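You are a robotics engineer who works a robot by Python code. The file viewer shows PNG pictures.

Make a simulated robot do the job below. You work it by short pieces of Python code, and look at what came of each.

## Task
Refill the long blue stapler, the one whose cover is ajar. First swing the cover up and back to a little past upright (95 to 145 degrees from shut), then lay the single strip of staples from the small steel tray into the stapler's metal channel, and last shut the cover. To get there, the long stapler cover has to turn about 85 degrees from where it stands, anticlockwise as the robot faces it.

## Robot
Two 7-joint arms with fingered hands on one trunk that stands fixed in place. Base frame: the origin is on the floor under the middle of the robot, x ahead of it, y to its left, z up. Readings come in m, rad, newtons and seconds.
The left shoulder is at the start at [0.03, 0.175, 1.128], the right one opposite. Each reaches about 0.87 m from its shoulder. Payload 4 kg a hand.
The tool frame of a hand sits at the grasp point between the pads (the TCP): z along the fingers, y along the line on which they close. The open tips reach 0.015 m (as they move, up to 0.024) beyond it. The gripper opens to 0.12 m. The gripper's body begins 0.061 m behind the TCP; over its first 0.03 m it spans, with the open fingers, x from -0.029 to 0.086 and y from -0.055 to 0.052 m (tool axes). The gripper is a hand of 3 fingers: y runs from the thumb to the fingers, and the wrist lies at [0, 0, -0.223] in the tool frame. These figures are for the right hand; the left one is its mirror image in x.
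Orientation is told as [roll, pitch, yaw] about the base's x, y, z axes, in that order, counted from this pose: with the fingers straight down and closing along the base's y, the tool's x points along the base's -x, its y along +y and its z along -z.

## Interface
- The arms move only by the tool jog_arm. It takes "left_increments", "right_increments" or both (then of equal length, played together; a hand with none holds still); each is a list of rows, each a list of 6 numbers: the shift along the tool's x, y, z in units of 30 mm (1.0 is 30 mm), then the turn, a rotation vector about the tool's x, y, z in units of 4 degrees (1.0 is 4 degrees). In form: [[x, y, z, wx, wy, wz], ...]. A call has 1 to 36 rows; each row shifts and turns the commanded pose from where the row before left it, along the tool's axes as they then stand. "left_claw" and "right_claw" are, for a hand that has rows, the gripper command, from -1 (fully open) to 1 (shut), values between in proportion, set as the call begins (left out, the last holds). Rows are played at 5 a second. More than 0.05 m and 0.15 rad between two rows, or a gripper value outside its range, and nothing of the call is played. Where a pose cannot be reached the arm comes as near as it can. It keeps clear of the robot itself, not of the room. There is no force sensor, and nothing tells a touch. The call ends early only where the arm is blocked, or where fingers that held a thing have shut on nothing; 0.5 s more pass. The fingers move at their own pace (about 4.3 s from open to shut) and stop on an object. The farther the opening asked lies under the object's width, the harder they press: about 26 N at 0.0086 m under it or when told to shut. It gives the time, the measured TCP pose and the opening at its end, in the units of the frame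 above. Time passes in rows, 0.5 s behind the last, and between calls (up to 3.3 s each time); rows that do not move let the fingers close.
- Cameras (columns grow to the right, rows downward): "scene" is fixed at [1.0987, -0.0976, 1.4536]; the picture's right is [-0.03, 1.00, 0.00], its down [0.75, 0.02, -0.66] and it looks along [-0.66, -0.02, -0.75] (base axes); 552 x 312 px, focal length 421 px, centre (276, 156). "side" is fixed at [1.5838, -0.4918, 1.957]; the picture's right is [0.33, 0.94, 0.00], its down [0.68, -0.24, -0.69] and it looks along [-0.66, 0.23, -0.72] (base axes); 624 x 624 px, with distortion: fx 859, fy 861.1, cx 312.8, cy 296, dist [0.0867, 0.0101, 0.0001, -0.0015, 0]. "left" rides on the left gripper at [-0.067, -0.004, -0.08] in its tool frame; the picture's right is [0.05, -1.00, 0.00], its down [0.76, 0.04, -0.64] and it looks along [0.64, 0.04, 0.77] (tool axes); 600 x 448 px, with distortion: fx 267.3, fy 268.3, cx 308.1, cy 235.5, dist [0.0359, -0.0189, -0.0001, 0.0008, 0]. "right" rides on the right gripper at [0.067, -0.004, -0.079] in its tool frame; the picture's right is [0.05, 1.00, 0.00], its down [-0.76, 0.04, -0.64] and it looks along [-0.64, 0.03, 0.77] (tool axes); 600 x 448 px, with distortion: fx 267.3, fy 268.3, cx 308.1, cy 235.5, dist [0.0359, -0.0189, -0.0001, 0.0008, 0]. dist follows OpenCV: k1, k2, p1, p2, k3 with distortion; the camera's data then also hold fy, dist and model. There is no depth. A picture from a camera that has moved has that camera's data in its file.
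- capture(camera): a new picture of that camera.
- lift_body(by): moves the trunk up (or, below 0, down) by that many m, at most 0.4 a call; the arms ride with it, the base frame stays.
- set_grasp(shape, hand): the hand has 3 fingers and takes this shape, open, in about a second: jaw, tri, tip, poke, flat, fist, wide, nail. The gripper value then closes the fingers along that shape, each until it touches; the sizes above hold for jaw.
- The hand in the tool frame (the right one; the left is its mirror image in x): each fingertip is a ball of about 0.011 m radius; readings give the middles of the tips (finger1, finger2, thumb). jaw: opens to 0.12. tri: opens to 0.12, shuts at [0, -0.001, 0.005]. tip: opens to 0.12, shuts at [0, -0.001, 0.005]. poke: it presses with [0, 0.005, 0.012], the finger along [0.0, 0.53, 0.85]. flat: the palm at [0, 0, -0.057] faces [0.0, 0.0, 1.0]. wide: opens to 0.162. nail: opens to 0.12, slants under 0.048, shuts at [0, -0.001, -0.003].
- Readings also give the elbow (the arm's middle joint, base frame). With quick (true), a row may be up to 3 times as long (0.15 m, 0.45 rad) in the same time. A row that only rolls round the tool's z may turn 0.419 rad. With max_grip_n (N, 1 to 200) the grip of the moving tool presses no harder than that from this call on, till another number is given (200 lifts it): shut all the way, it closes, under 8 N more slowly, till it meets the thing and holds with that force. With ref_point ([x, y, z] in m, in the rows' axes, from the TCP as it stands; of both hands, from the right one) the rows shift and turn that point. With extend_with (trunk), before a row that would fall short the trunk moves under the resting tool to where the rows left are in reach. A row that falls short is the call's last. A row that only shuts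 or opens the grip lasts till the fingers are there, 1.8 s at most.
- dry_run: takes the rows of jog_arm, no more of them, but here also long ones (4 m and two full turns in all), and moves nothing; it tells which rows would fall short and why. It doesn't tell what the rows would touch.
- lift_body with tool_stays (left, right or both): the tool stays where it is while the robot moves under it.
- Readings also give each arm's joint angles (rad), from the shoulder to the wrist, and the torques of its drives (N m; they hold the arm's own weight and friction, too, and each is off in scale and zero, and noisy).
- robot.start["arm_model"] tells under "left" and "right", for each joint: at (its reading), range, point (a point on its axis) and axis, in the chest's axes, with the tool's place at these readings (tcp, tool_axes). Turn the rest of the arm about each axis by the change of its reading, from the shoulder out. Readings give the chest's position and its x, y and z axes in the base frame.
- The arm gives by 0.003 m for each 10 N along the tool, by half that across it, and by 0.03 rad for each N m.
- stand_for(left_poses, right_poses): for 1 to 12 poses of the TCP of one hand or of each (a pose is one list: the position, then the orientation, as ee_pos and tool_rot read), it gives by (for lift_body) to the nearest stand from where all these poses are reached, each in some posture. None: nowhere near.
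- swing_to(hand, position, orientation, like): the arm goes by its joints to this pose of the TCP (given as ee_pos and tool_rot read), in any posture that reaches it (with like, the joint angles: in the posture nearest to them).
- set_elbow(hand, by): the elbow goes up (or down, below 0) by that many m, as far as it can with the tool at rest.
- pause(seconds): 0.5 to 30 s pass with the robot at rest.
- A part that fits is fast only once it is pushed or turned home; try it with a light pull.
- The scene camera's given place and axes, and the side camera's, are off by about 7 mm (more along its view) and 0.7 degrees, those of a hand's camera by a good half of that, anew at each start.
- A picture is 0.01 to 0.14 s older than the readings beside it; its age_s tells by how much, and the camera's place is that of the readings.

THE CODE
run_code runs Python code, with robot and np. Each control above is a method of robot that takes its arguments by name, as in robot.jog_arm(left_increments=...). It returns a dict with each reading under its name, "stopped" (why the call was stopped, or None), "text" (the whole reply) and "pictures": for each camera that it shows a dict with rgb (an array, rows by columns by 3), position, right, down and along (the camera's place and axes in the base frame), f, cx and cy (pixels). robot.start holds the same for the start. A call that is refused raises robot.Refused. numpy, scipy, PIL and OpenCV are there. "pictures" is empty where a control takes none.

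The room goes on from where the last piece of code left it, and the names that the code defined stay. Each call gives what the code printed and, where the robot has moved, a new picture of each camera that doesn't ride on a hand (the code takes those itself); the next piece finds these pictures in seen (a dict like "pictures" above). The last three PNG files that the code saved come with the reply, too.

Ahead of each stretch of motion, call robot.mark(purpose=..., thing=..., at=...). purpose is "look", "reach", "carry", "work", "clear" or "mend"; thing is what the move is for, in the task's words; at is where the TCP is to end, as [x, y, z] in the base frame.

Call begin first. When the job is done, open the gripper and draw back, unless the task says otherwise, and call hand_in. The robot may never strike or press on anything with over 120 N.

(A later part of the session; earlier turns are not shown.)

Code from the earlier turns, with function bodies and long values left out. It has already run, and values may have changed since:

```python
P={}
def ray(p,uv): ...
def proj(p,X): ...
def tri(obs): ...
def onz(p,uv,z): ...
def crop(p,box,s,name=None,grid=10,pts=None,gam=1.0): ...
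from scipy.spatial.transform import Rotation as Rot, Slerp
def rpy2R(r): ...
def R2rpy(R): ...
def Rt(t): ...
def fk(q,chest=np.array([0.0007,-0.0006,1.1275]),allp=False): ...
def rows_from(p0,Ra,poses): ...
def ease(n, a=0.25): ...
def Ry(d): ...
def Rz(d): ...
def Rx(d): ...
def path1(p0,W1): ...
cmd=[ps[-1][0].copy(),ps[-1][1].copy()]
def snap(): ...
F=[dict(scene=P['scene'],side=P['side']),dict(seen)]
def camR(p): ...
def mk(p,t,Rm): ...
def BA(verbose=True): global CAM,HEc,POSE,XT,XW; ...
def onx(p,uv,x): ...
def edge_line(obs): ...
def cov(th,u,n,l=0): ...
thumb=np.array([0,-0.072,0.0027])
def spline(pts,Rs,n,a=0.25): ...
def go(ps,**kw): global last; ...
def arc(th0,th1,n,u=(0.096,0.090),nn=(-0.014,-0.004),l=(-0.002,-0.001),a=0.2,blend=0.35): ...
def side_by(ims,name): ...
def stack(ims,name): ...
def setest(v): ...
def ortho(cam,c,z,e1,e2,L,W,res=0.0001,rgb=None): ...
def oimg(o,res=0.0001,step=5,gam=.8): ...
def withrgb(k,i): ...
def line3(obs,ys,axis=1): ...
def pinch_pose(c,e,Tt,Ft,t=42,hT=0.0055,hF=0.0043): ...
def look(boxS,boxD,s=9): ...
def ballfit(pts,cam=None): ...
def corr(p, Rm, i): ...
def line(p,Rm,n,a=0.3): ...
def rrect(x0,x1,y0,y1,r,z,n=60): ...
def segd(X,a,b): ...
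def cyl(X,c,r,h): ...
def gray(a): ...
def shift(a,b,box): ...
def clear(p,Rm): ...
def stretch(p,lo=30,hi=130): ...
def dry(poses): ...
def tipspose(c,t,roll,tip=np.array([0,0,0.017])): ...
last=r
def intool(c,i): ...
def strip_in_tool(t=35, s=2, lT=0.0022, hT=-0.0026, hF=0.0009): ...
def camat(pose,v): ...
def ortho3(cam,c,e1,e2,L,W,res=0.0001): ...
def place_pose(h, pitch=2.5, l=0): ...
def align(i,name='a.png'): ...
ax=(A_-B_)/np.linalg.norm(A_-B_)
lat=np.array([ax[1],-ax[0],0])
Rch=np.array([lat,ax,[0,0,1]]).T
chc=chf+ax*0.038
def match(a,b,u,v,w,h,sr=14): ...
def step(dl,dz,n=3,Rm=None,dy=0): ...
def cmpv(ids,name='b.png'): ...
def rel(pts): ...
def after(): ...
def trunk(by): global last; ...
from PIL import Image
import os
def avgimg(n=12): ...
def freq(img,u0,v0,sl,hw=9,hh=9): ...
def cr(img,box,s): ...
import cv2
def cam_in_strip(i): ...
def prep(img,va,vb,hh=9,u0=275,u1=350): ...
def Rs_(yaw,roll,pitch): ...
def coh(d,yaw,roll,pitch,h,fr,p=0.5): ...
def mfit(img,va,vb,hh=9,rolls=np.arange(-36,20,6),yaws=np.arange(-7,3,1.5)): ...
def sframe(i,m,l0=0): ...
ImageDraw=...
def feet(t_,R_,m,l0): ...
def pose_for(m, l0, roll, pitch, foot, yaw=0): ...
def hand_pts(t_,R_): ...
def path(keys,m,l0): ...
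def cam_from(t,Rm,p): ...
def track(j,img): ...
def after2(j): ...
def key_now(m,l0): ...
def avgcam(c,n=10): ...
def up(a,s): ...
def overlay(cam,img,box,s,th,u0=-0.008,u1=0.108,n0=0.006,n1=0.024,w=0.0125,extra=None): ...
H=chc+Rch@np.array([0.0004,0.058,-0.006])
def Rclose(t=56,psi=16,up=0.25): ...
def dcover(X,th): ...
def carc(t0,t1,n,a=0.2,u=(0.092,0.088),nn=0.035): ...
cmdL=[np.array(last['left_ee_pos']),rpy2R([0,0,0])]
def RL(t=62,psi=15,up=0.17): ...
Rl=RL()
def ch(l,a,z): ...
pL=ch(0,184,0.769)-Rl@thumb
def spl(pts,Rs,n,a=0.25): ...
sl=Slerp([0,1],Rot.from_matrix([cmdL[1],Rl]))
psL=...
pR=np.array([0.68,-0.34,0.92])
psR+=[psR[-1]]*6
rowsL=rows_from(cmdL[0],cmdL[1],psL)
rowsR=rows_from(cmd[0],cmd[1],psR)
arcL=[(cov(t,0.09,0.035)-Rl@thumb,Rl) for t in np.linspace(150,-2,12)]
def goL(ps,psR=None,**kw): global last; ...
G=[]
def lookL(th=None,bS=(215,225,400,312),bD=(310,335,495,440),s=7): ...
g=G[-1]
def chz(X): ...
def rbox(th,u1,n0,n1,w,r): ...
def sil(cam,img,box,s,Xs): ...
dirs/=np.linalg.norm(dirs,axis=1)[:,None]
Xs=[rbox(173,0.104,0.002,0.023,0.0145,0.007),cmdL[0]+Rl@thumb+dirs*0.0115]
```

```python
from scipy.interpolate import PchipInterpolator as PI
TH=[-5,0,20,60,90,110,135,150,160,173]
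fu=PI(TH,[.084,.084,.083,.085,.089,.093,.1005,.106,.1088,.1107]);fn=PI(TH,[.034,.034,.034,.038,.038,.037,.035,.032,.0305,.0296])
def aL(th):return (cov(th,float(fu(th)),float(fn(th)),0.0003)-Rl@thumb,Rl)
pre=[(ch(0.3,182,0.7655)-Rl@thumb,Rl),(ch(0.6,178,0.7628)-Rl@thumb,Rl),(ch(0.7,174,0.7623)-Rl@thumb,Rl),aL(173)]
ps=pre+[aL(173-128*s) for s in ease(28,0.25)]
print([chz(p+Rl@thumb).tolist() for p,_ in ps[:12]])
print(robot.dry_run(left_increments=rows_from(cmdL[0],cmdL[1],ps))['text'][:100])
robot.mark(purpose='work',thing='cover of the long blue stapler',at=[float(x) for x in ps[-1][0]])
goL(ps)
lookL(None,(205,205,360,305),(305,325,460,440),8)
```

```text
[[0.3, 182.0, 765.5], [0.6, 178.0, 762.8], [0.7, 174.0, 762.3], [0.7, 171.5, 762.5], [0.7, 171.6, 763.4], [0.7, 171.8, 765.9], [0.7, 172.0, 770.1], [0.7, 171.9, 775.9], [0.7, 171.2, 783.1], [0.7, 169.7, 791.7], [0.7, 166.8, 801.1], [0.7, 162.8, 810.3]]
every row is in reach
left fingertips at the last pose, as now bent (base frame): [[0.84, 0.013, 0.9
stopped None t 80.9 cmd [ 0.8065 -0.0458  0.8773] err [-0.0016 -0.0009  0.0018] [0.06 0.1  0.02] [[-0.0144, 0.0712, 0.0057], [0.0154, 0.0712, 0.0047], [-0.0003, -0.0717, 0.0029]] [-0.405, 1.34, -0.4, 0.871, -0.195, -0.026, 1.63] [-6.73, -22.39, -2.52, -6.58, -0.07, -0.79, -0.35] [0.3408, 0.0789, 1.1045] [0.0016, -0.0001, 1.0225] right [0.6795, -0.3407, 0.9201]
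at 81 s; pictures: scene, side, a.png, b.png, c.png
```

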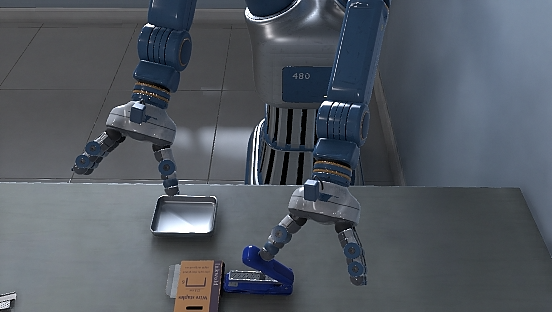

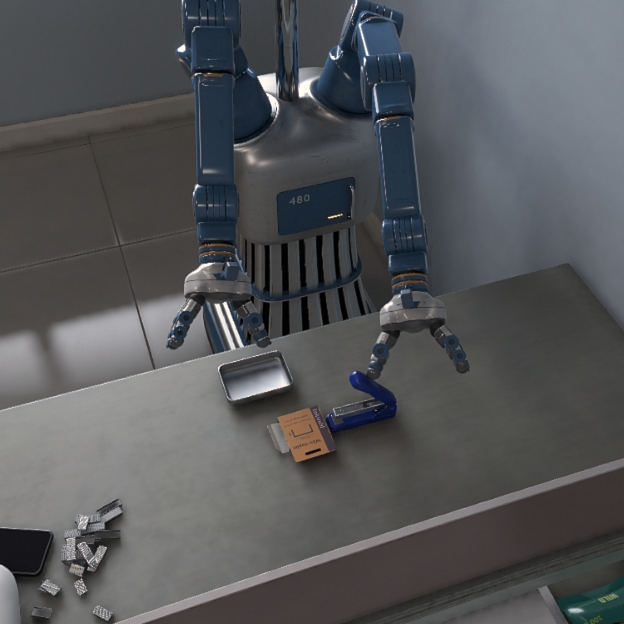

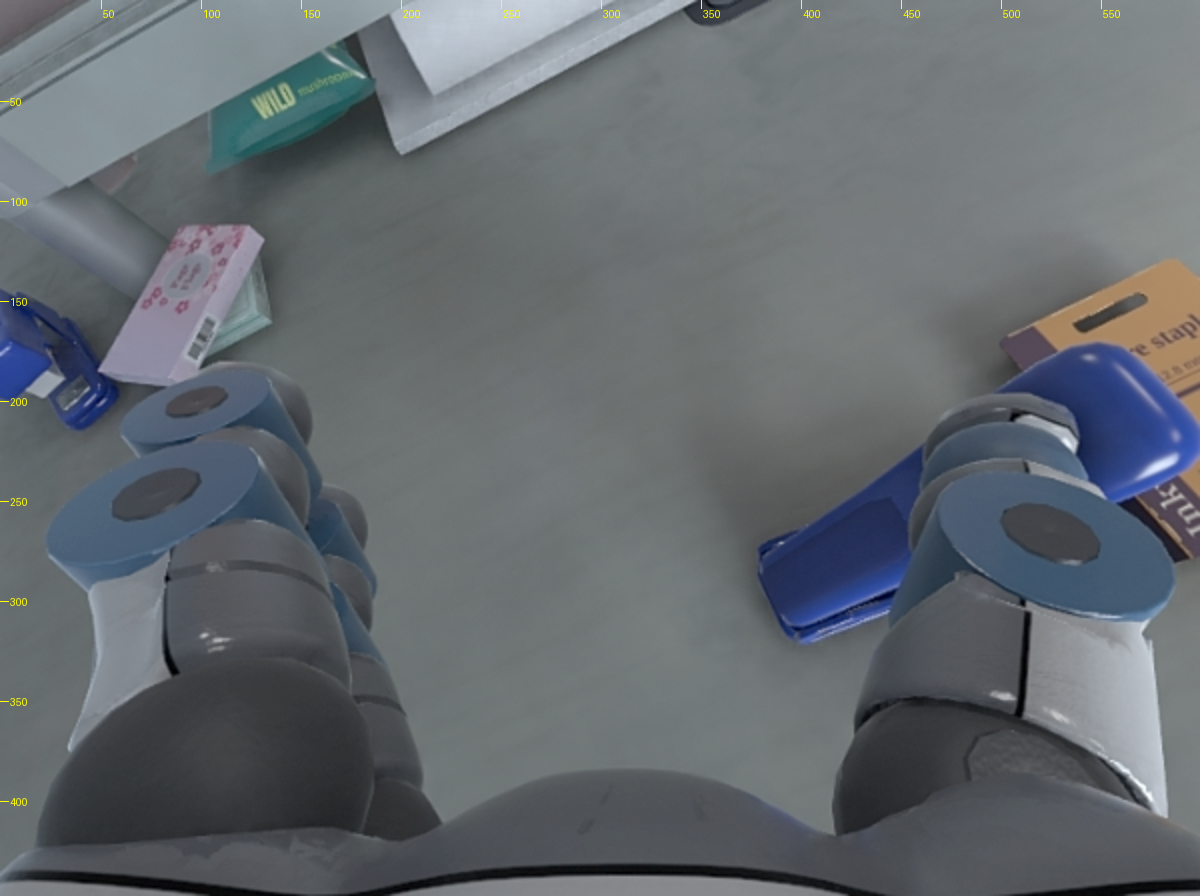

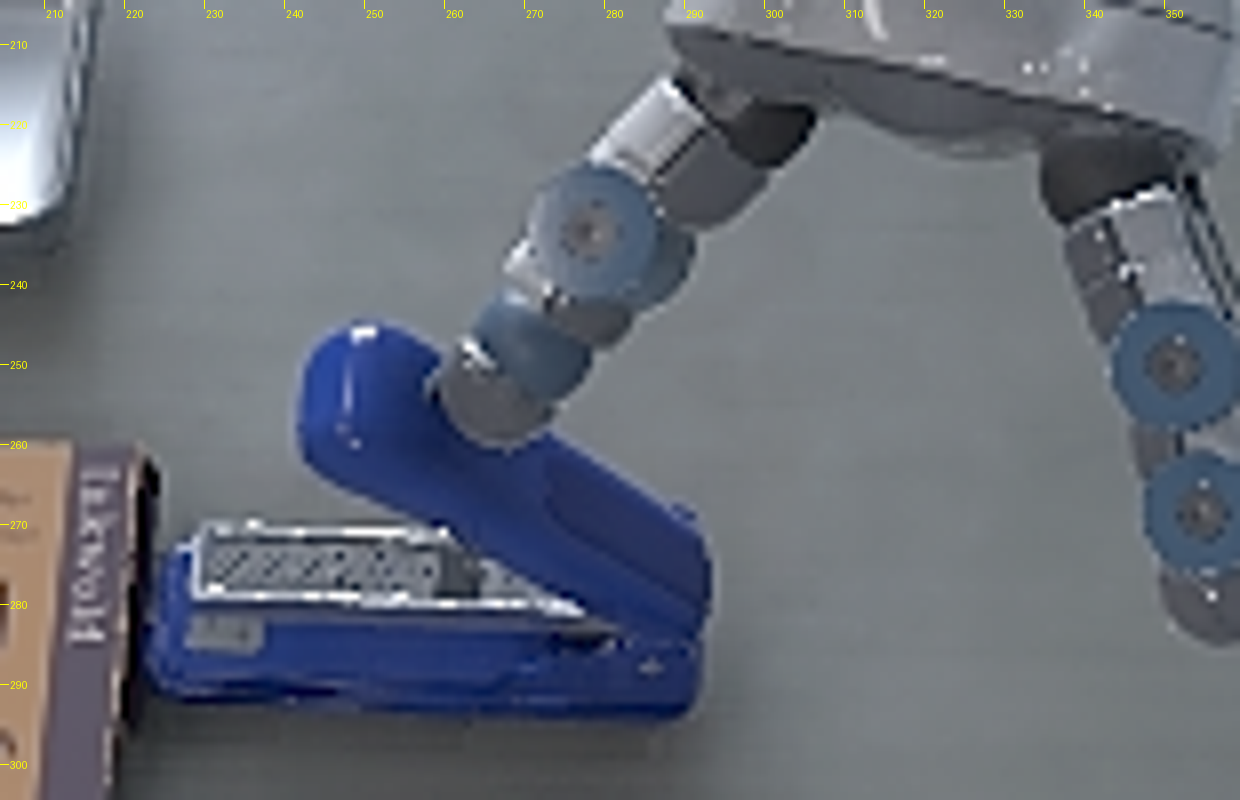

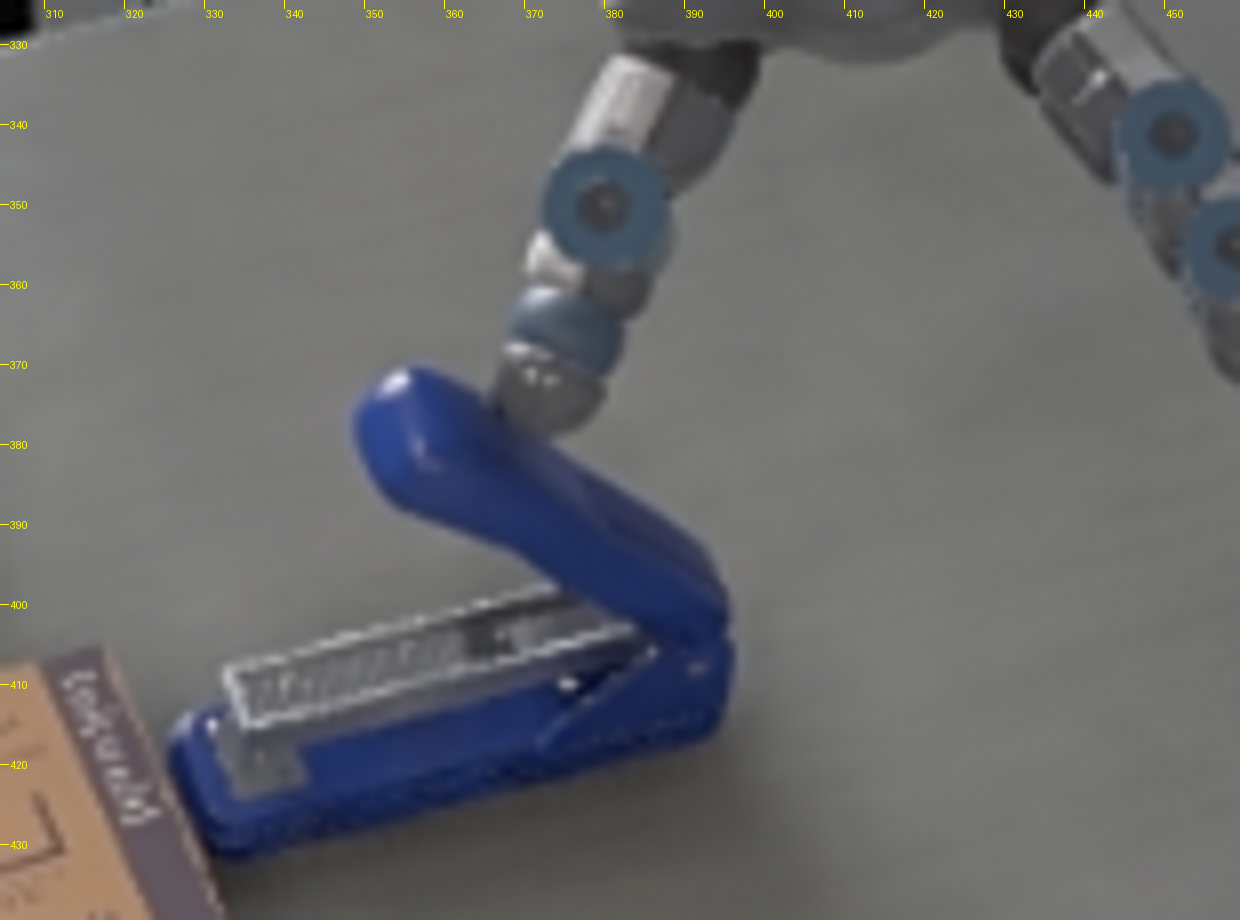

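```python
H=H-ax*0.002+lat*0.0006
ps=[aL(45-41*s) for s in ease(13,0.4)]
robot.mark(purpose='work',thing='cover of the long blue stapler',at=[float(x) for x in ps[-1][0]])
goL(ps)
lookL(None,(205,235,315,305),(305,365,415,440),11)
g=G[-1];print('ball',chz(np.array(last['left_ee_pos'])+rpy2R(last['left_tool_rot'])@np.array(last['left_fingertips'][2])))
```

```text
stopped None t 83.6 cmd [ 0.805  -0.0957  0.8317] err [-0.0006 -0.0004  0.0014] [ 0.06  0.1  -0.1 ] [[-0.0144, 0.0712, 0.0057], [0.0154, 0.0712, 0.0047], [-0.0003, -0.0717, 0.0029]] [-0.457, 1.56, -0.552, 0.637, -0.079, 0.035, 1.719] [-6.73, -23.24, -3.47, -6.22, -0.1, -0.74, -0.25] [0.337, 0.0408, 1.0409] [0.0017, -0.0001, 1.0225] right [0.6795, -0.3407, 0.92]
ball [  1.  -25.6 819.8]
at 84 s; pictures: scene, side, a.png, b.png, c.png
```

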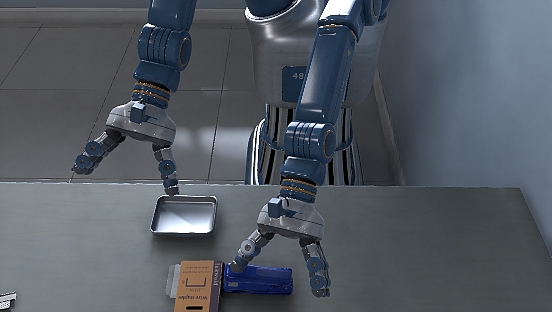

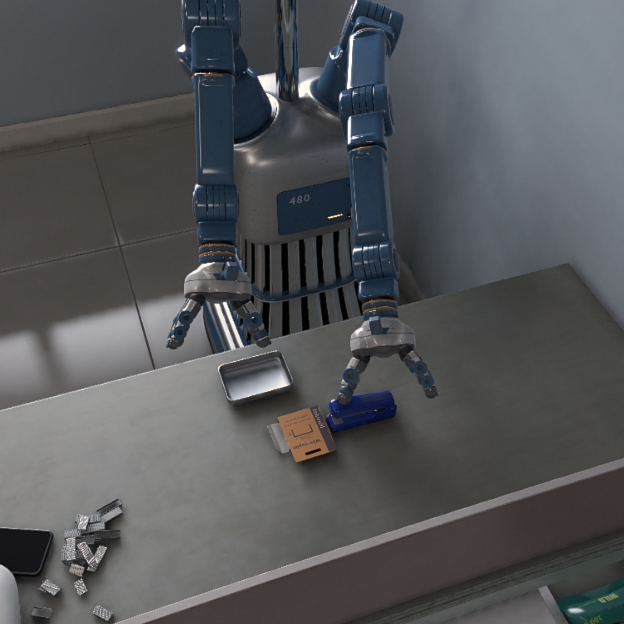

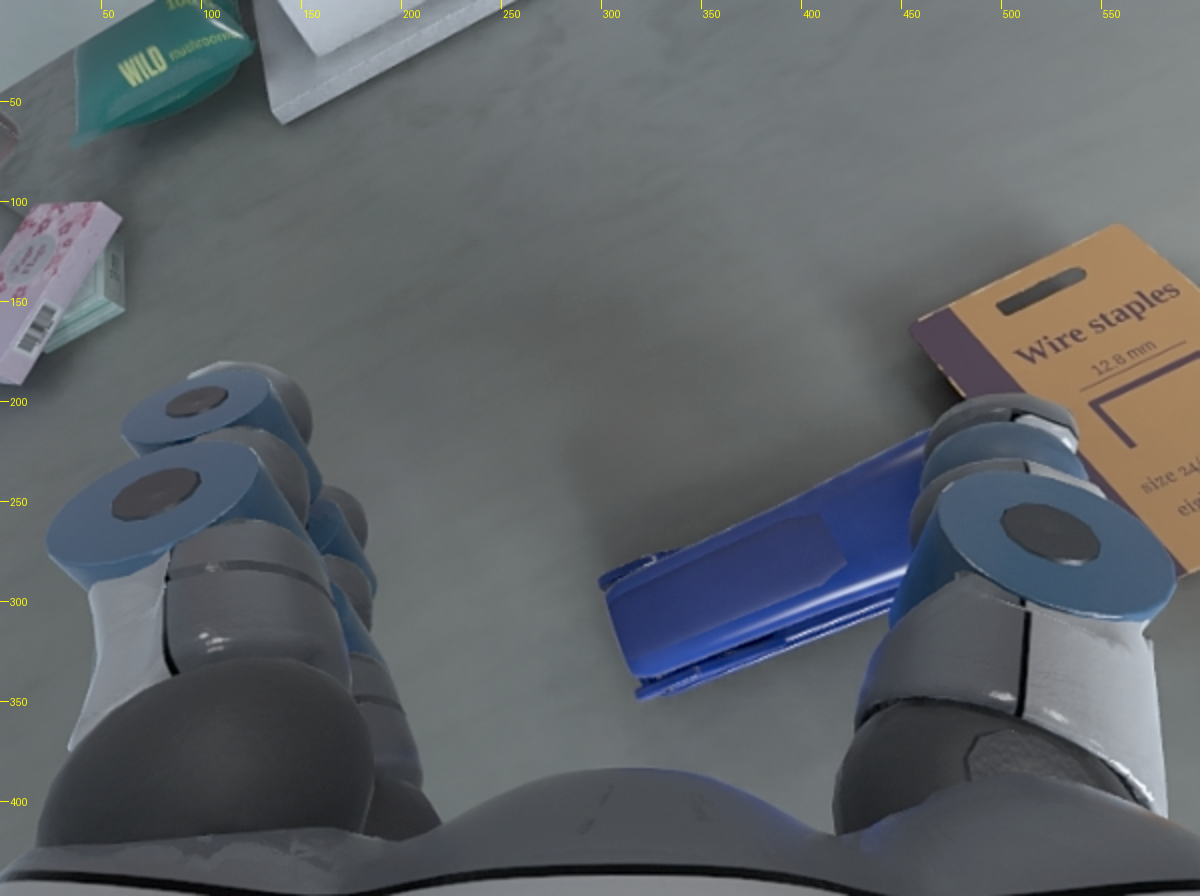

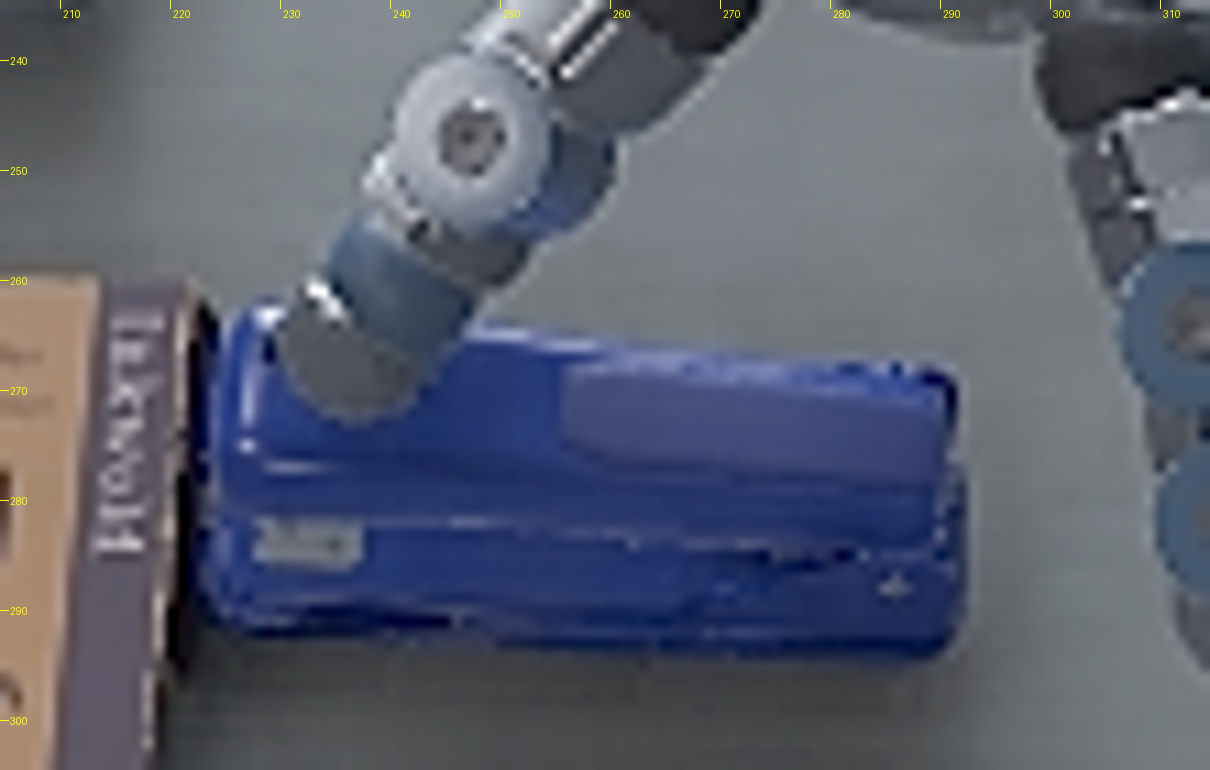

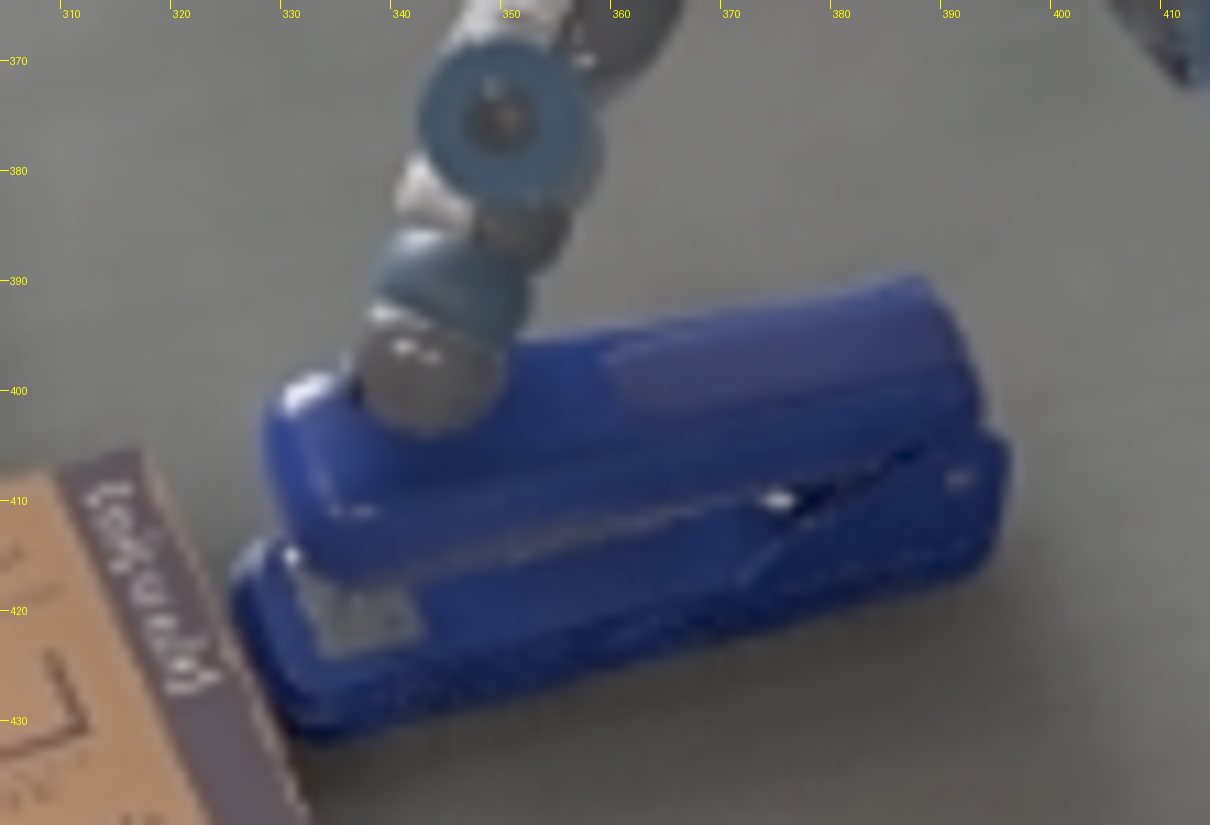

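```python
ps=[(cmdL[0]+[0,0,-z*1e-3]-ax*z*0.15e-3,Rl) for z in (1,2.4,3.5,4)]
robot.mark(purpose='work',thing='cover of the long blue stapler',at=[float(x) for x in ps[-1][0]])
goL(ps)
lookL(None,(205,235,315,305),(305,365,415,440),11)
def cmpG(a,b):
    print('ball',chz(np.array(last['left_ee_pos'])+rpy2R(last['left_tool_rot'])@np.array(last['left_fingertips'][2])))
    for nm,c,uv,w,h in (('nose','D',(332,407),4,8),('top','D',(362,397),8,6),('rear','D',(386,395),7,7),('knuckle','D',(350,375),8,8),('ball','D',(344,397),6,6),('palm','D',(380,345),20,12),('base','D',(336,428),10,5)):
        print(nm,match(G[a][c],G[b][c],*uv,w,h,6))
    stack([crop(dict(CAM['D'],rgb=G[i]['D']),(318,380,404,436),12,gam=.7,grid=10) for i in (a,b)],'c.png')
    stack([crop(dict(CAM['S'],rgb=G[i]['S']),(214,250,300,300),12,gam=.7,grid=10) for i in (a,b)],'b.png')
    stack([crop(G[i]['L'],(280,170,600,370),3,gam=.7,grid=20) for i in (a,b)],'a.png')
cmpG(-2,-1)
```

```text
stopped None t 84.5 cmd [ 0.805  -0.0963  0.8277] err [-0.0007 -0.001   0.0021] [-0.04  0.11 -0.07] [[-0.0144, 0.0712, 0.0057], [0.0154, 0.0712, 0.0047], [-0.0003, -0.0717, 0.0029]] [-0.459, 1.567, -0.557, 0.634, -0.075, 0.031, 1.724] [-6.34, -21.91, -2.71, -5.69, -0.1, -0.61, -0.39] [0.3369, 0.0408, 1.0396] [0.0015, 0.0, 1.0225] right [0.6794, -0.3406, 0.9202]
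ball [  0.9 -26.8 816.6]
nose (array([-0.04,  0.19]), 0.99)
top (array([0.16, 0.15]), 0.998)
rear (array([-0.03, -0.02]), 0.999)
knuckle (array([-0.73,  0.96]), 0.982)
ball (array([-0.63,  0.92]), 0.96)
palm (array([-0.79,  1.16]), 0.986)
base (array([0.01, 0.  ]), 0.998)
at 85 s; pictures: scene, side, c.png, b.png, a.png
```

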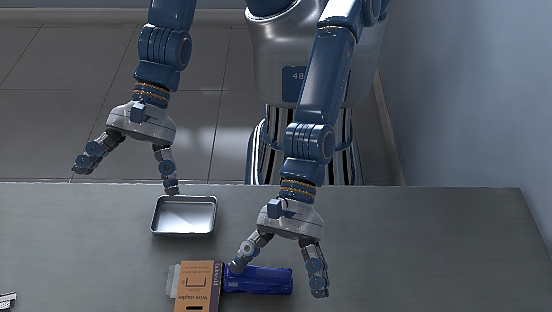

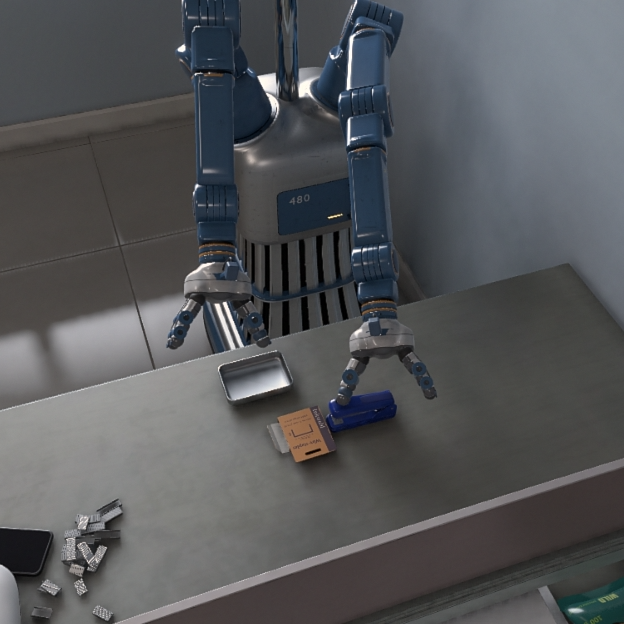

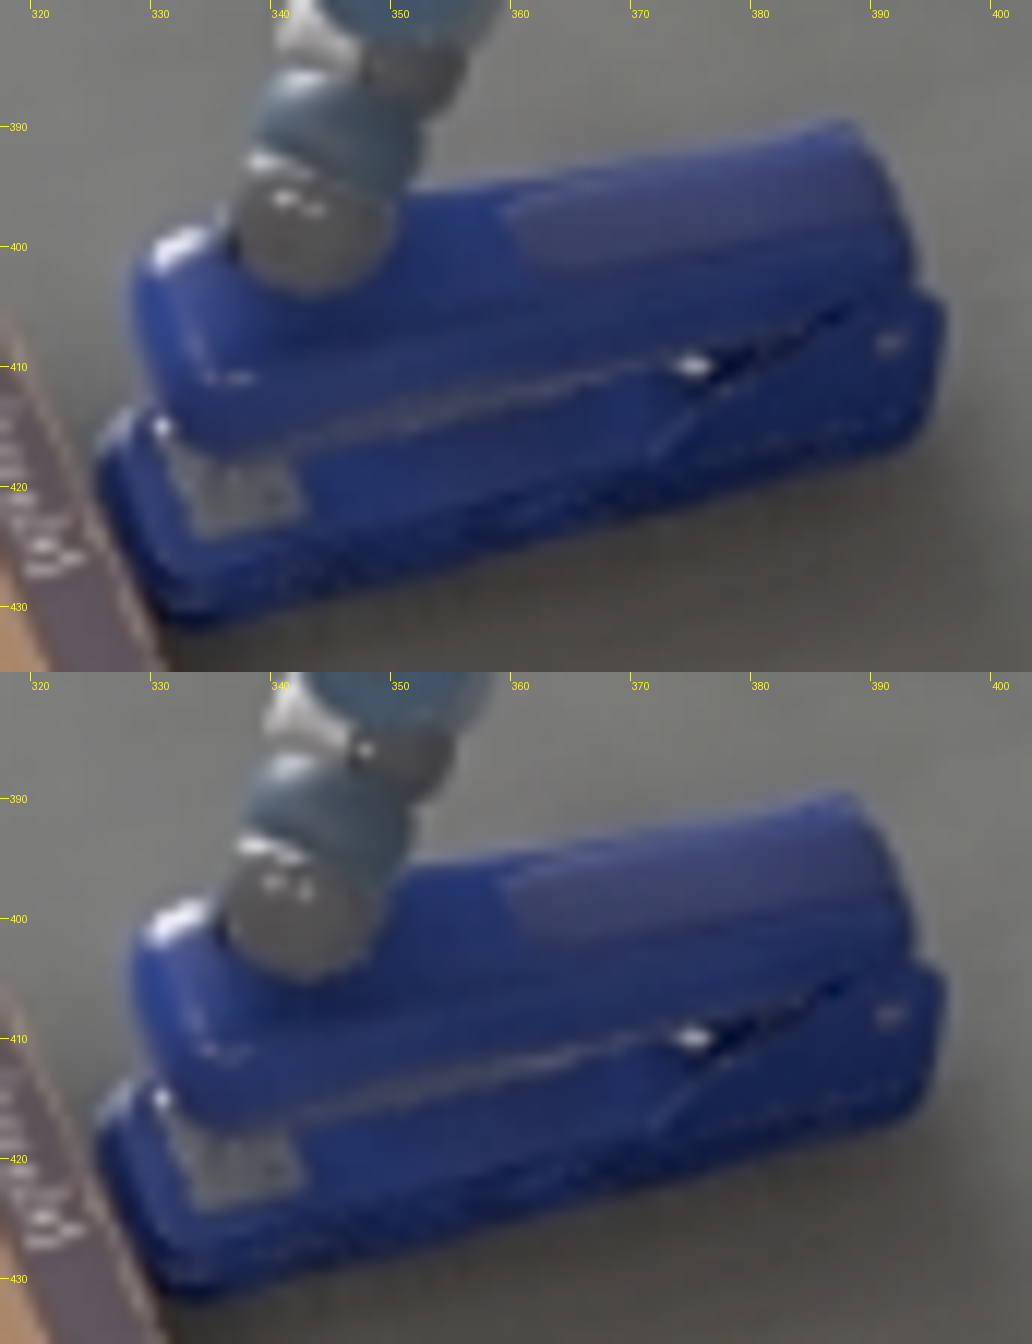

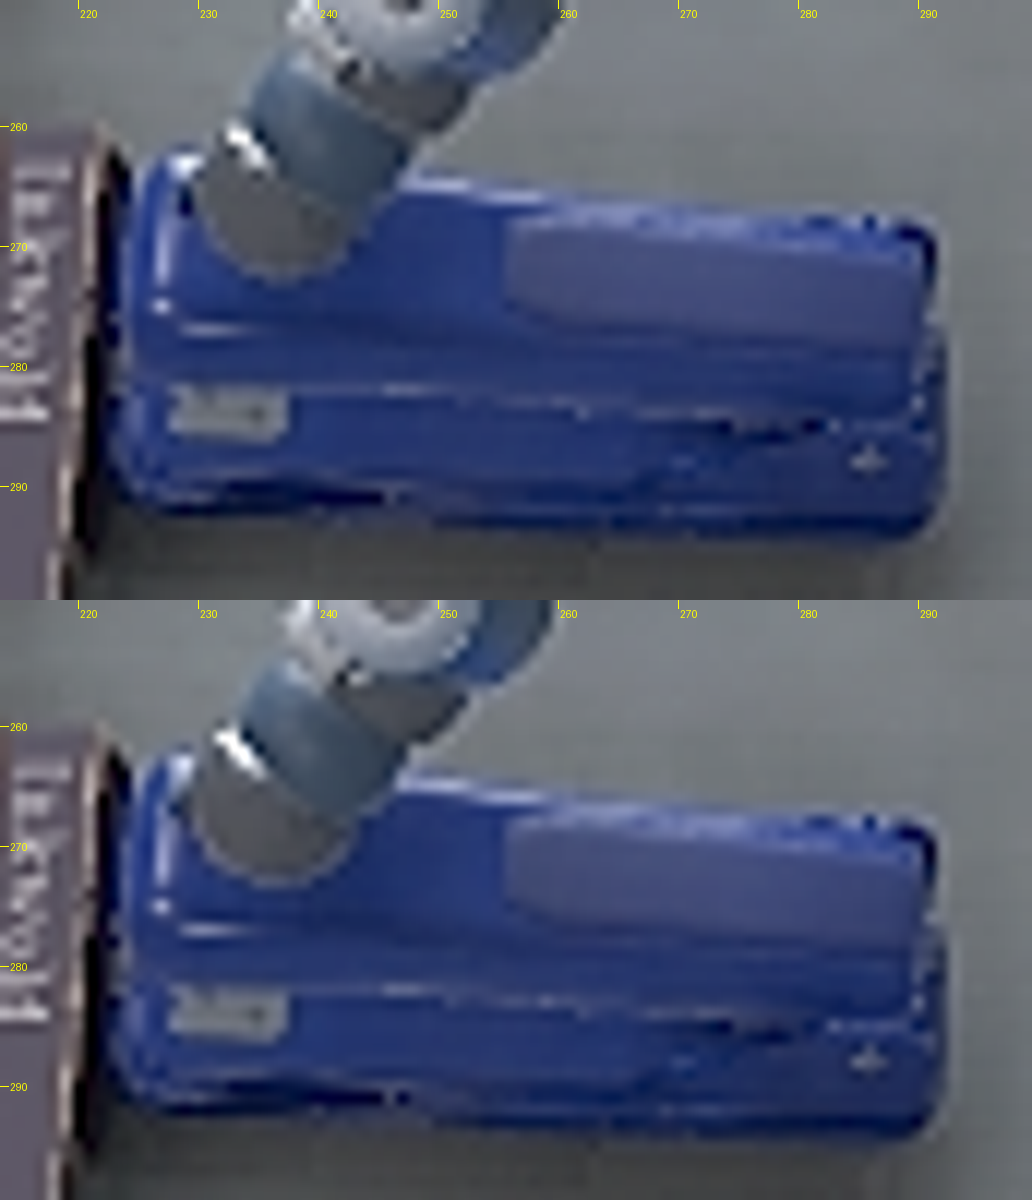

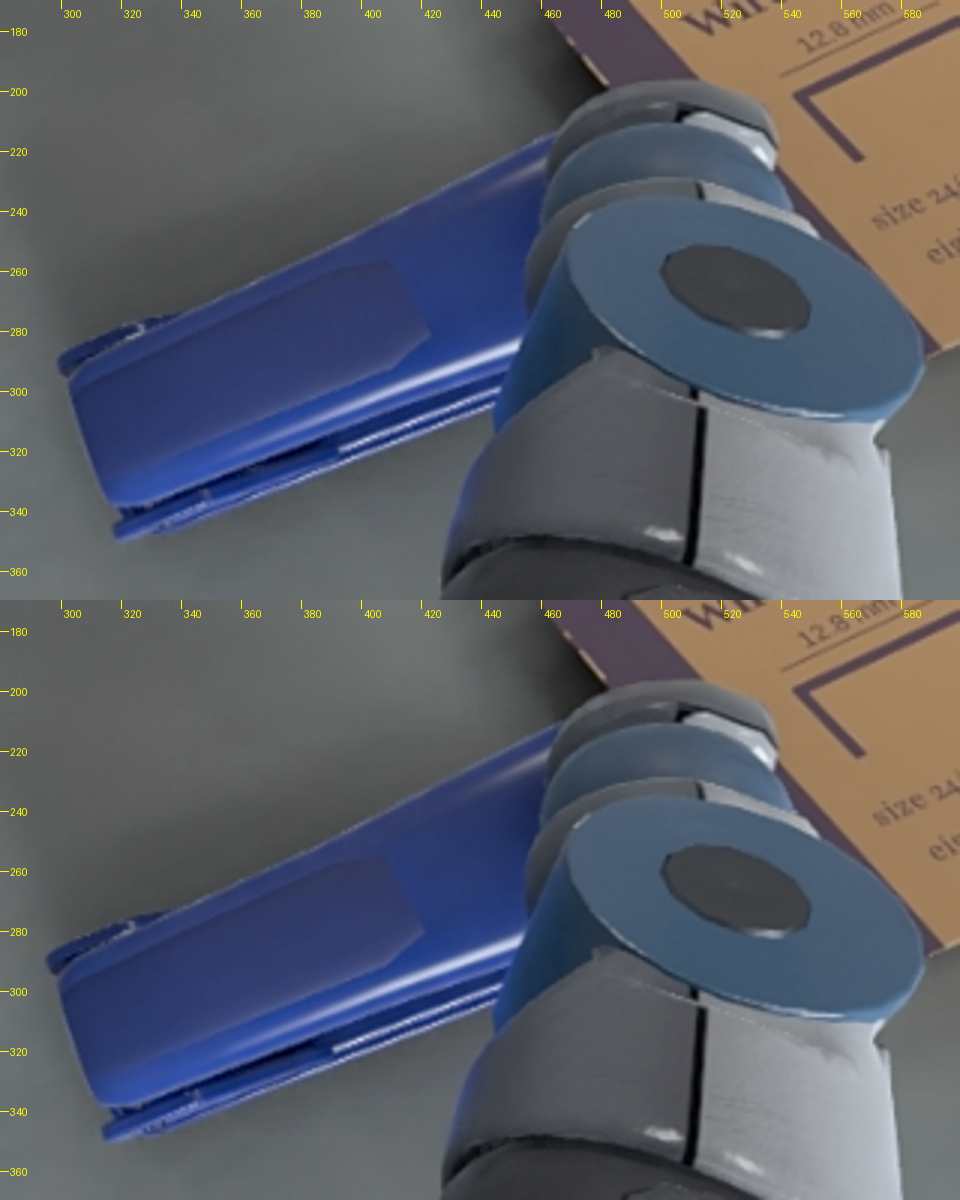

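```python
ps=[(cmdL[0]+[0,0,-z*1e-3]-ax*z*0.1e-3,Rl) for z in (1,2.4,3.5,4)]
robot.mark(purpose='work',thing='cover of the long blue stapler',at=[float(x) for x in ps[-1][0]])
goL(ps)
lookL(None,(205,235,315,305),(305,365,415,440),11)
cmpG(-2,-1)
```

```text
stopped None t 85.4 cmd [ 0.805  -0.0967  0.8237] err [-0.0012 -0.0011  0.0025] [-0.15  0.11  0.01] [[-0.0144, 0.0712, 0.0057], [0.0154, 0.0712, 0.0047], [-0.0003, -0.0717, 0.0029]] [-0.454, 1.576, -0.553, 0.621, -0.075, 0.033, 1.723] [-5.07, -21.35, -3.5, -6.19, -0.26, -0.46, -0.41] [0.3372, 0.0431, 1.0366] [0.0014, 0.0, 1.0225] right [0.6793, -0.3406, 0.9202]
ball [ 6.000e-01 -2.740e+01  8.131e+02]
nose (array([-0.31,  1.32]), 0.959)
top (array([-1.02,  0.87]), 0.996)
rear (array([-0.16,  0.04]), 0.995)
knuckle (array([-0.47,  1.38]), 0.982)
ball (array([-0.74,  1.25]), 0.972)
palm (array([-0.45,  1.45]), 0.982)
base (array([-0.05, -0.13]), 0.995)
at 85 s; pictures: scene, side, c.png, b.png, a.png
```

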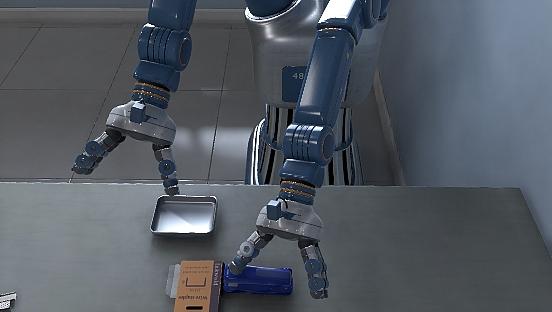

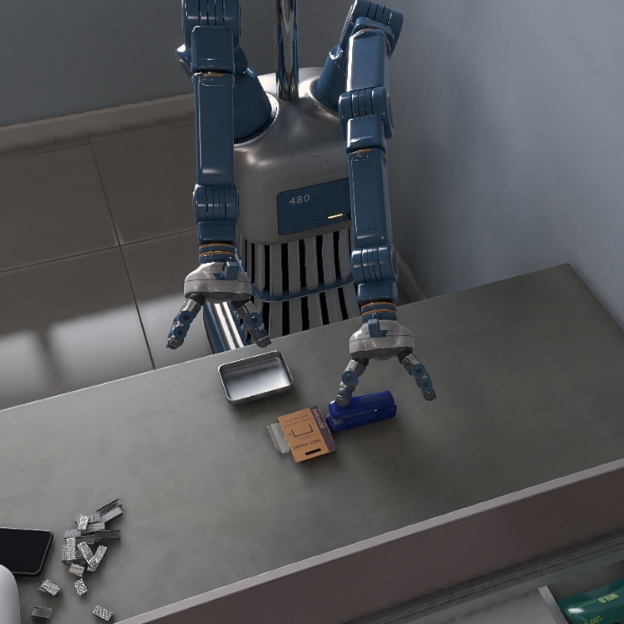

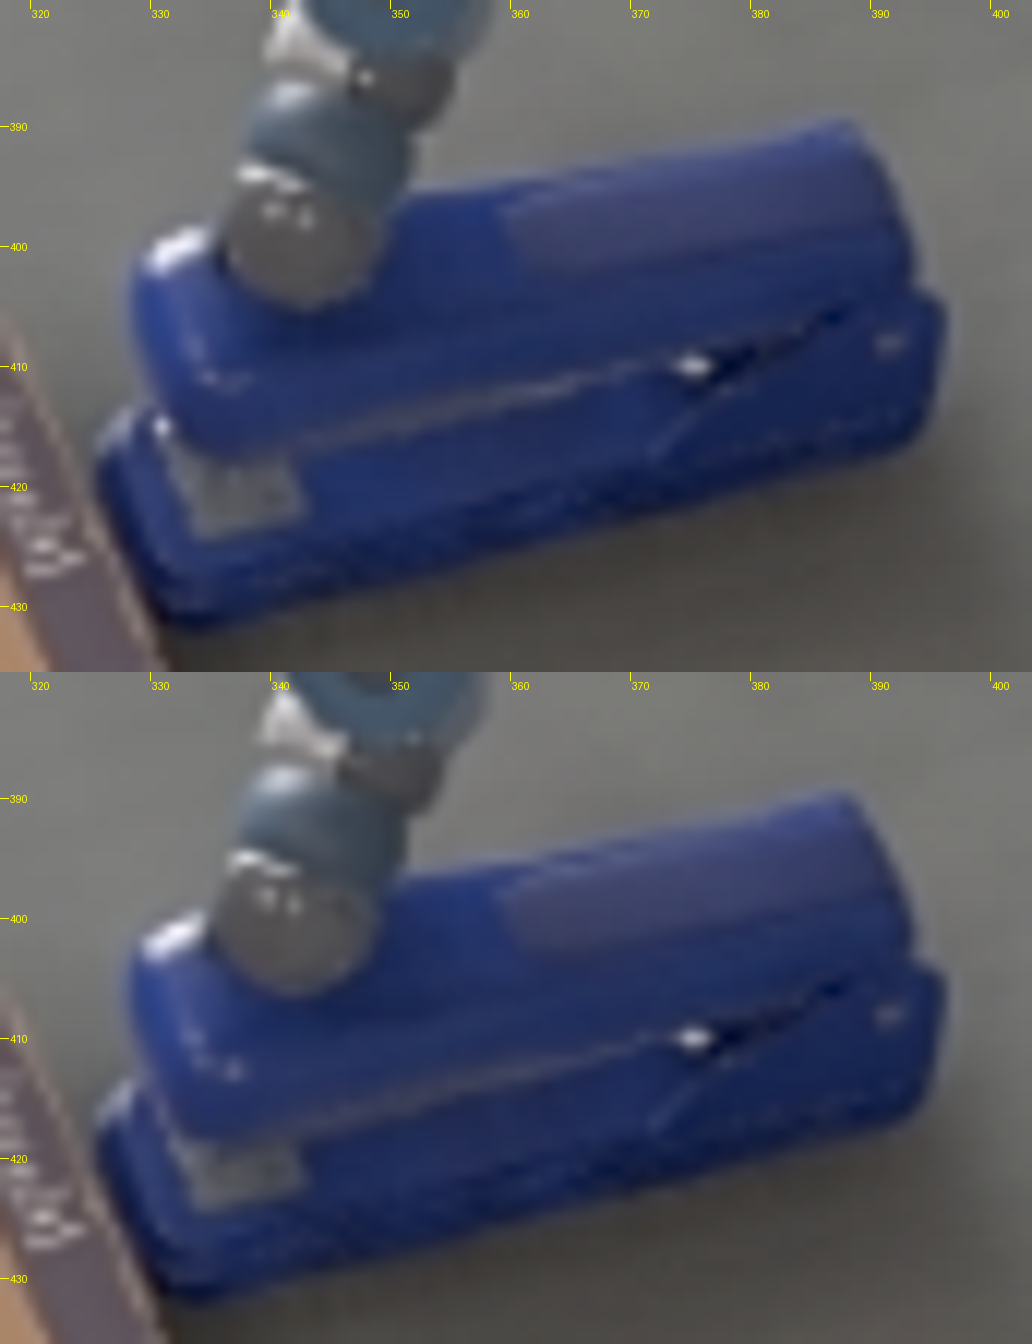

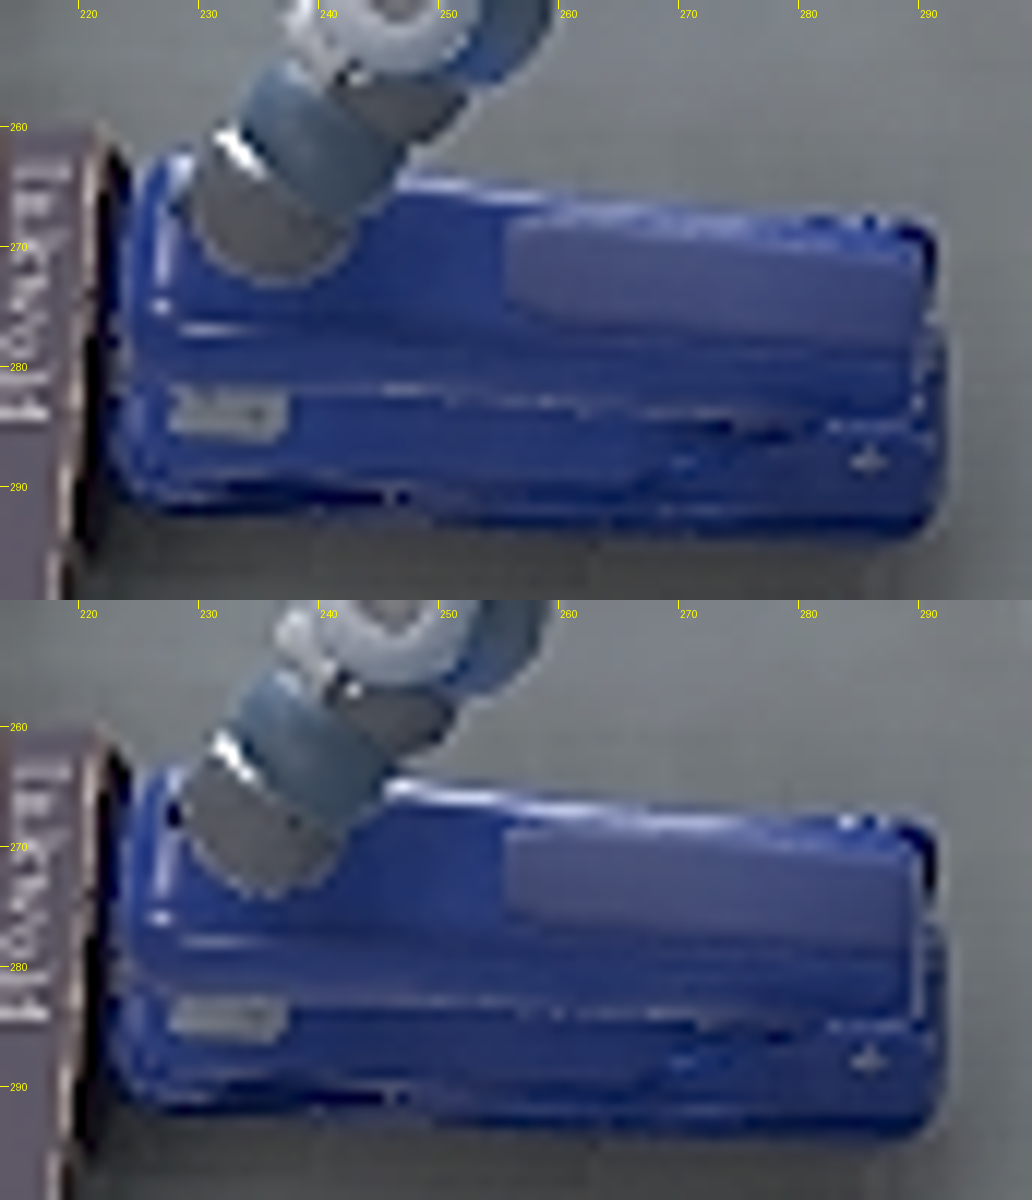

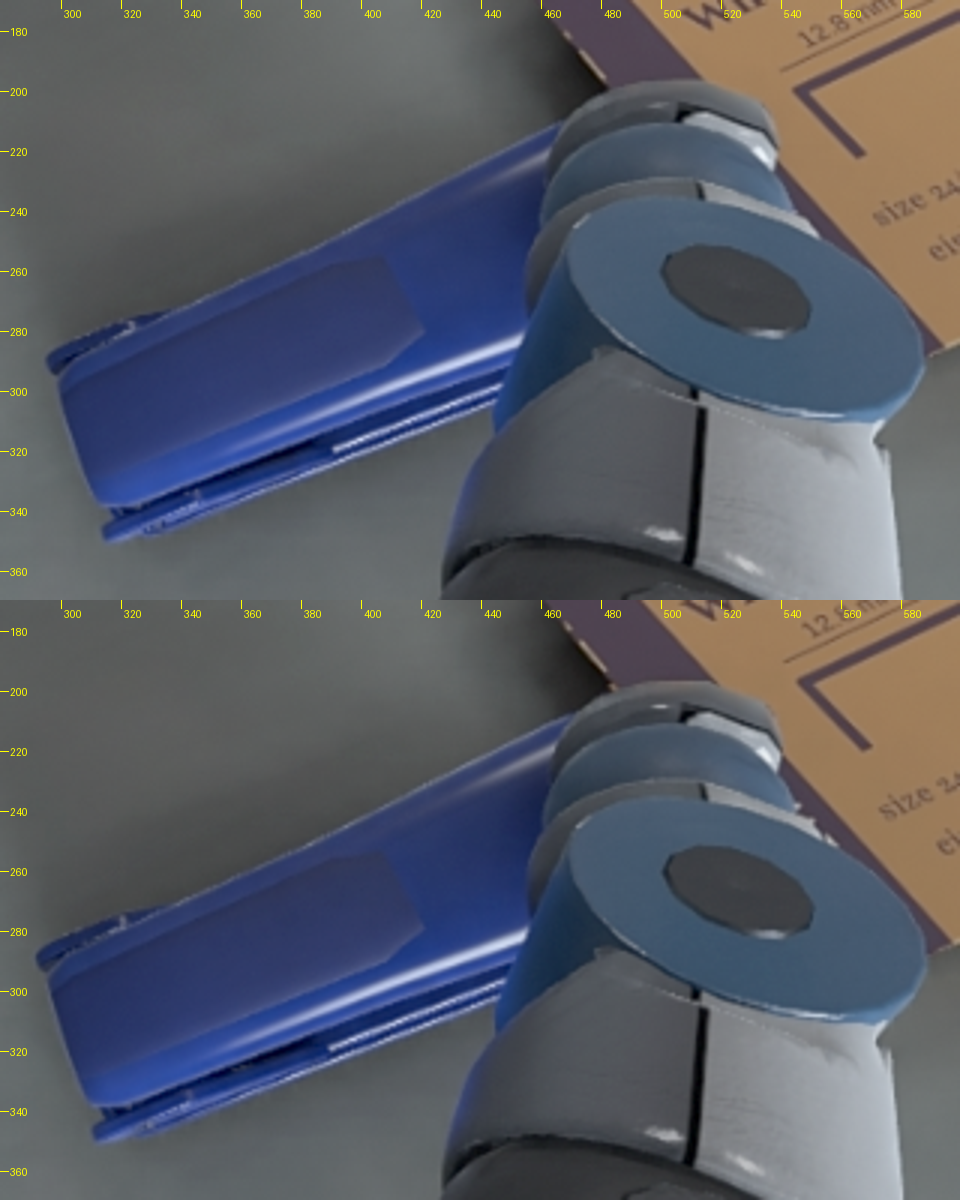

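```python
Hnow=H.copy();H0=chc+Rch@np.array([0.0,0.058,-0.006]);H1=chc+Rch@np.array([0.0005,0.058,-0.006])
def blue(img):
    a=img.astype(float);return np.clip((a[...,2]-a[...,0]-15)/45,0,1)
def panel(img,Hh,th):
    global H
    H=Hh;X=rbox(th,0.1045,0.002,0.024,0.0145,0.007);H=Hnow
    c=proj(CAM['D'],X).mean(0).round().astype(int)
    return sil(CAM['D'],img,(c[0]-18,c[1]-18,c[0]+18,c[1]+18),12,[X])
side_by([panel(P['side']['rgb'],H0,36.5),panel(F[32]['side']['rgb'],H1,135),panel(G[0]['D'],H1,173)],'t1.png')
side_by([panel(G[1]['D'],Hnow,45.5),panel(G[2]['D'],Hnow,2.5),panel(G[4]['D'],Hnow,0)],'t2.png')
stack([Image.open('t1.png'),Image.open('t2.png')],'a.png');os.remove('t1.png');os.remove('t2.png')
```

```text
at 85 s; pictures: a.png
```

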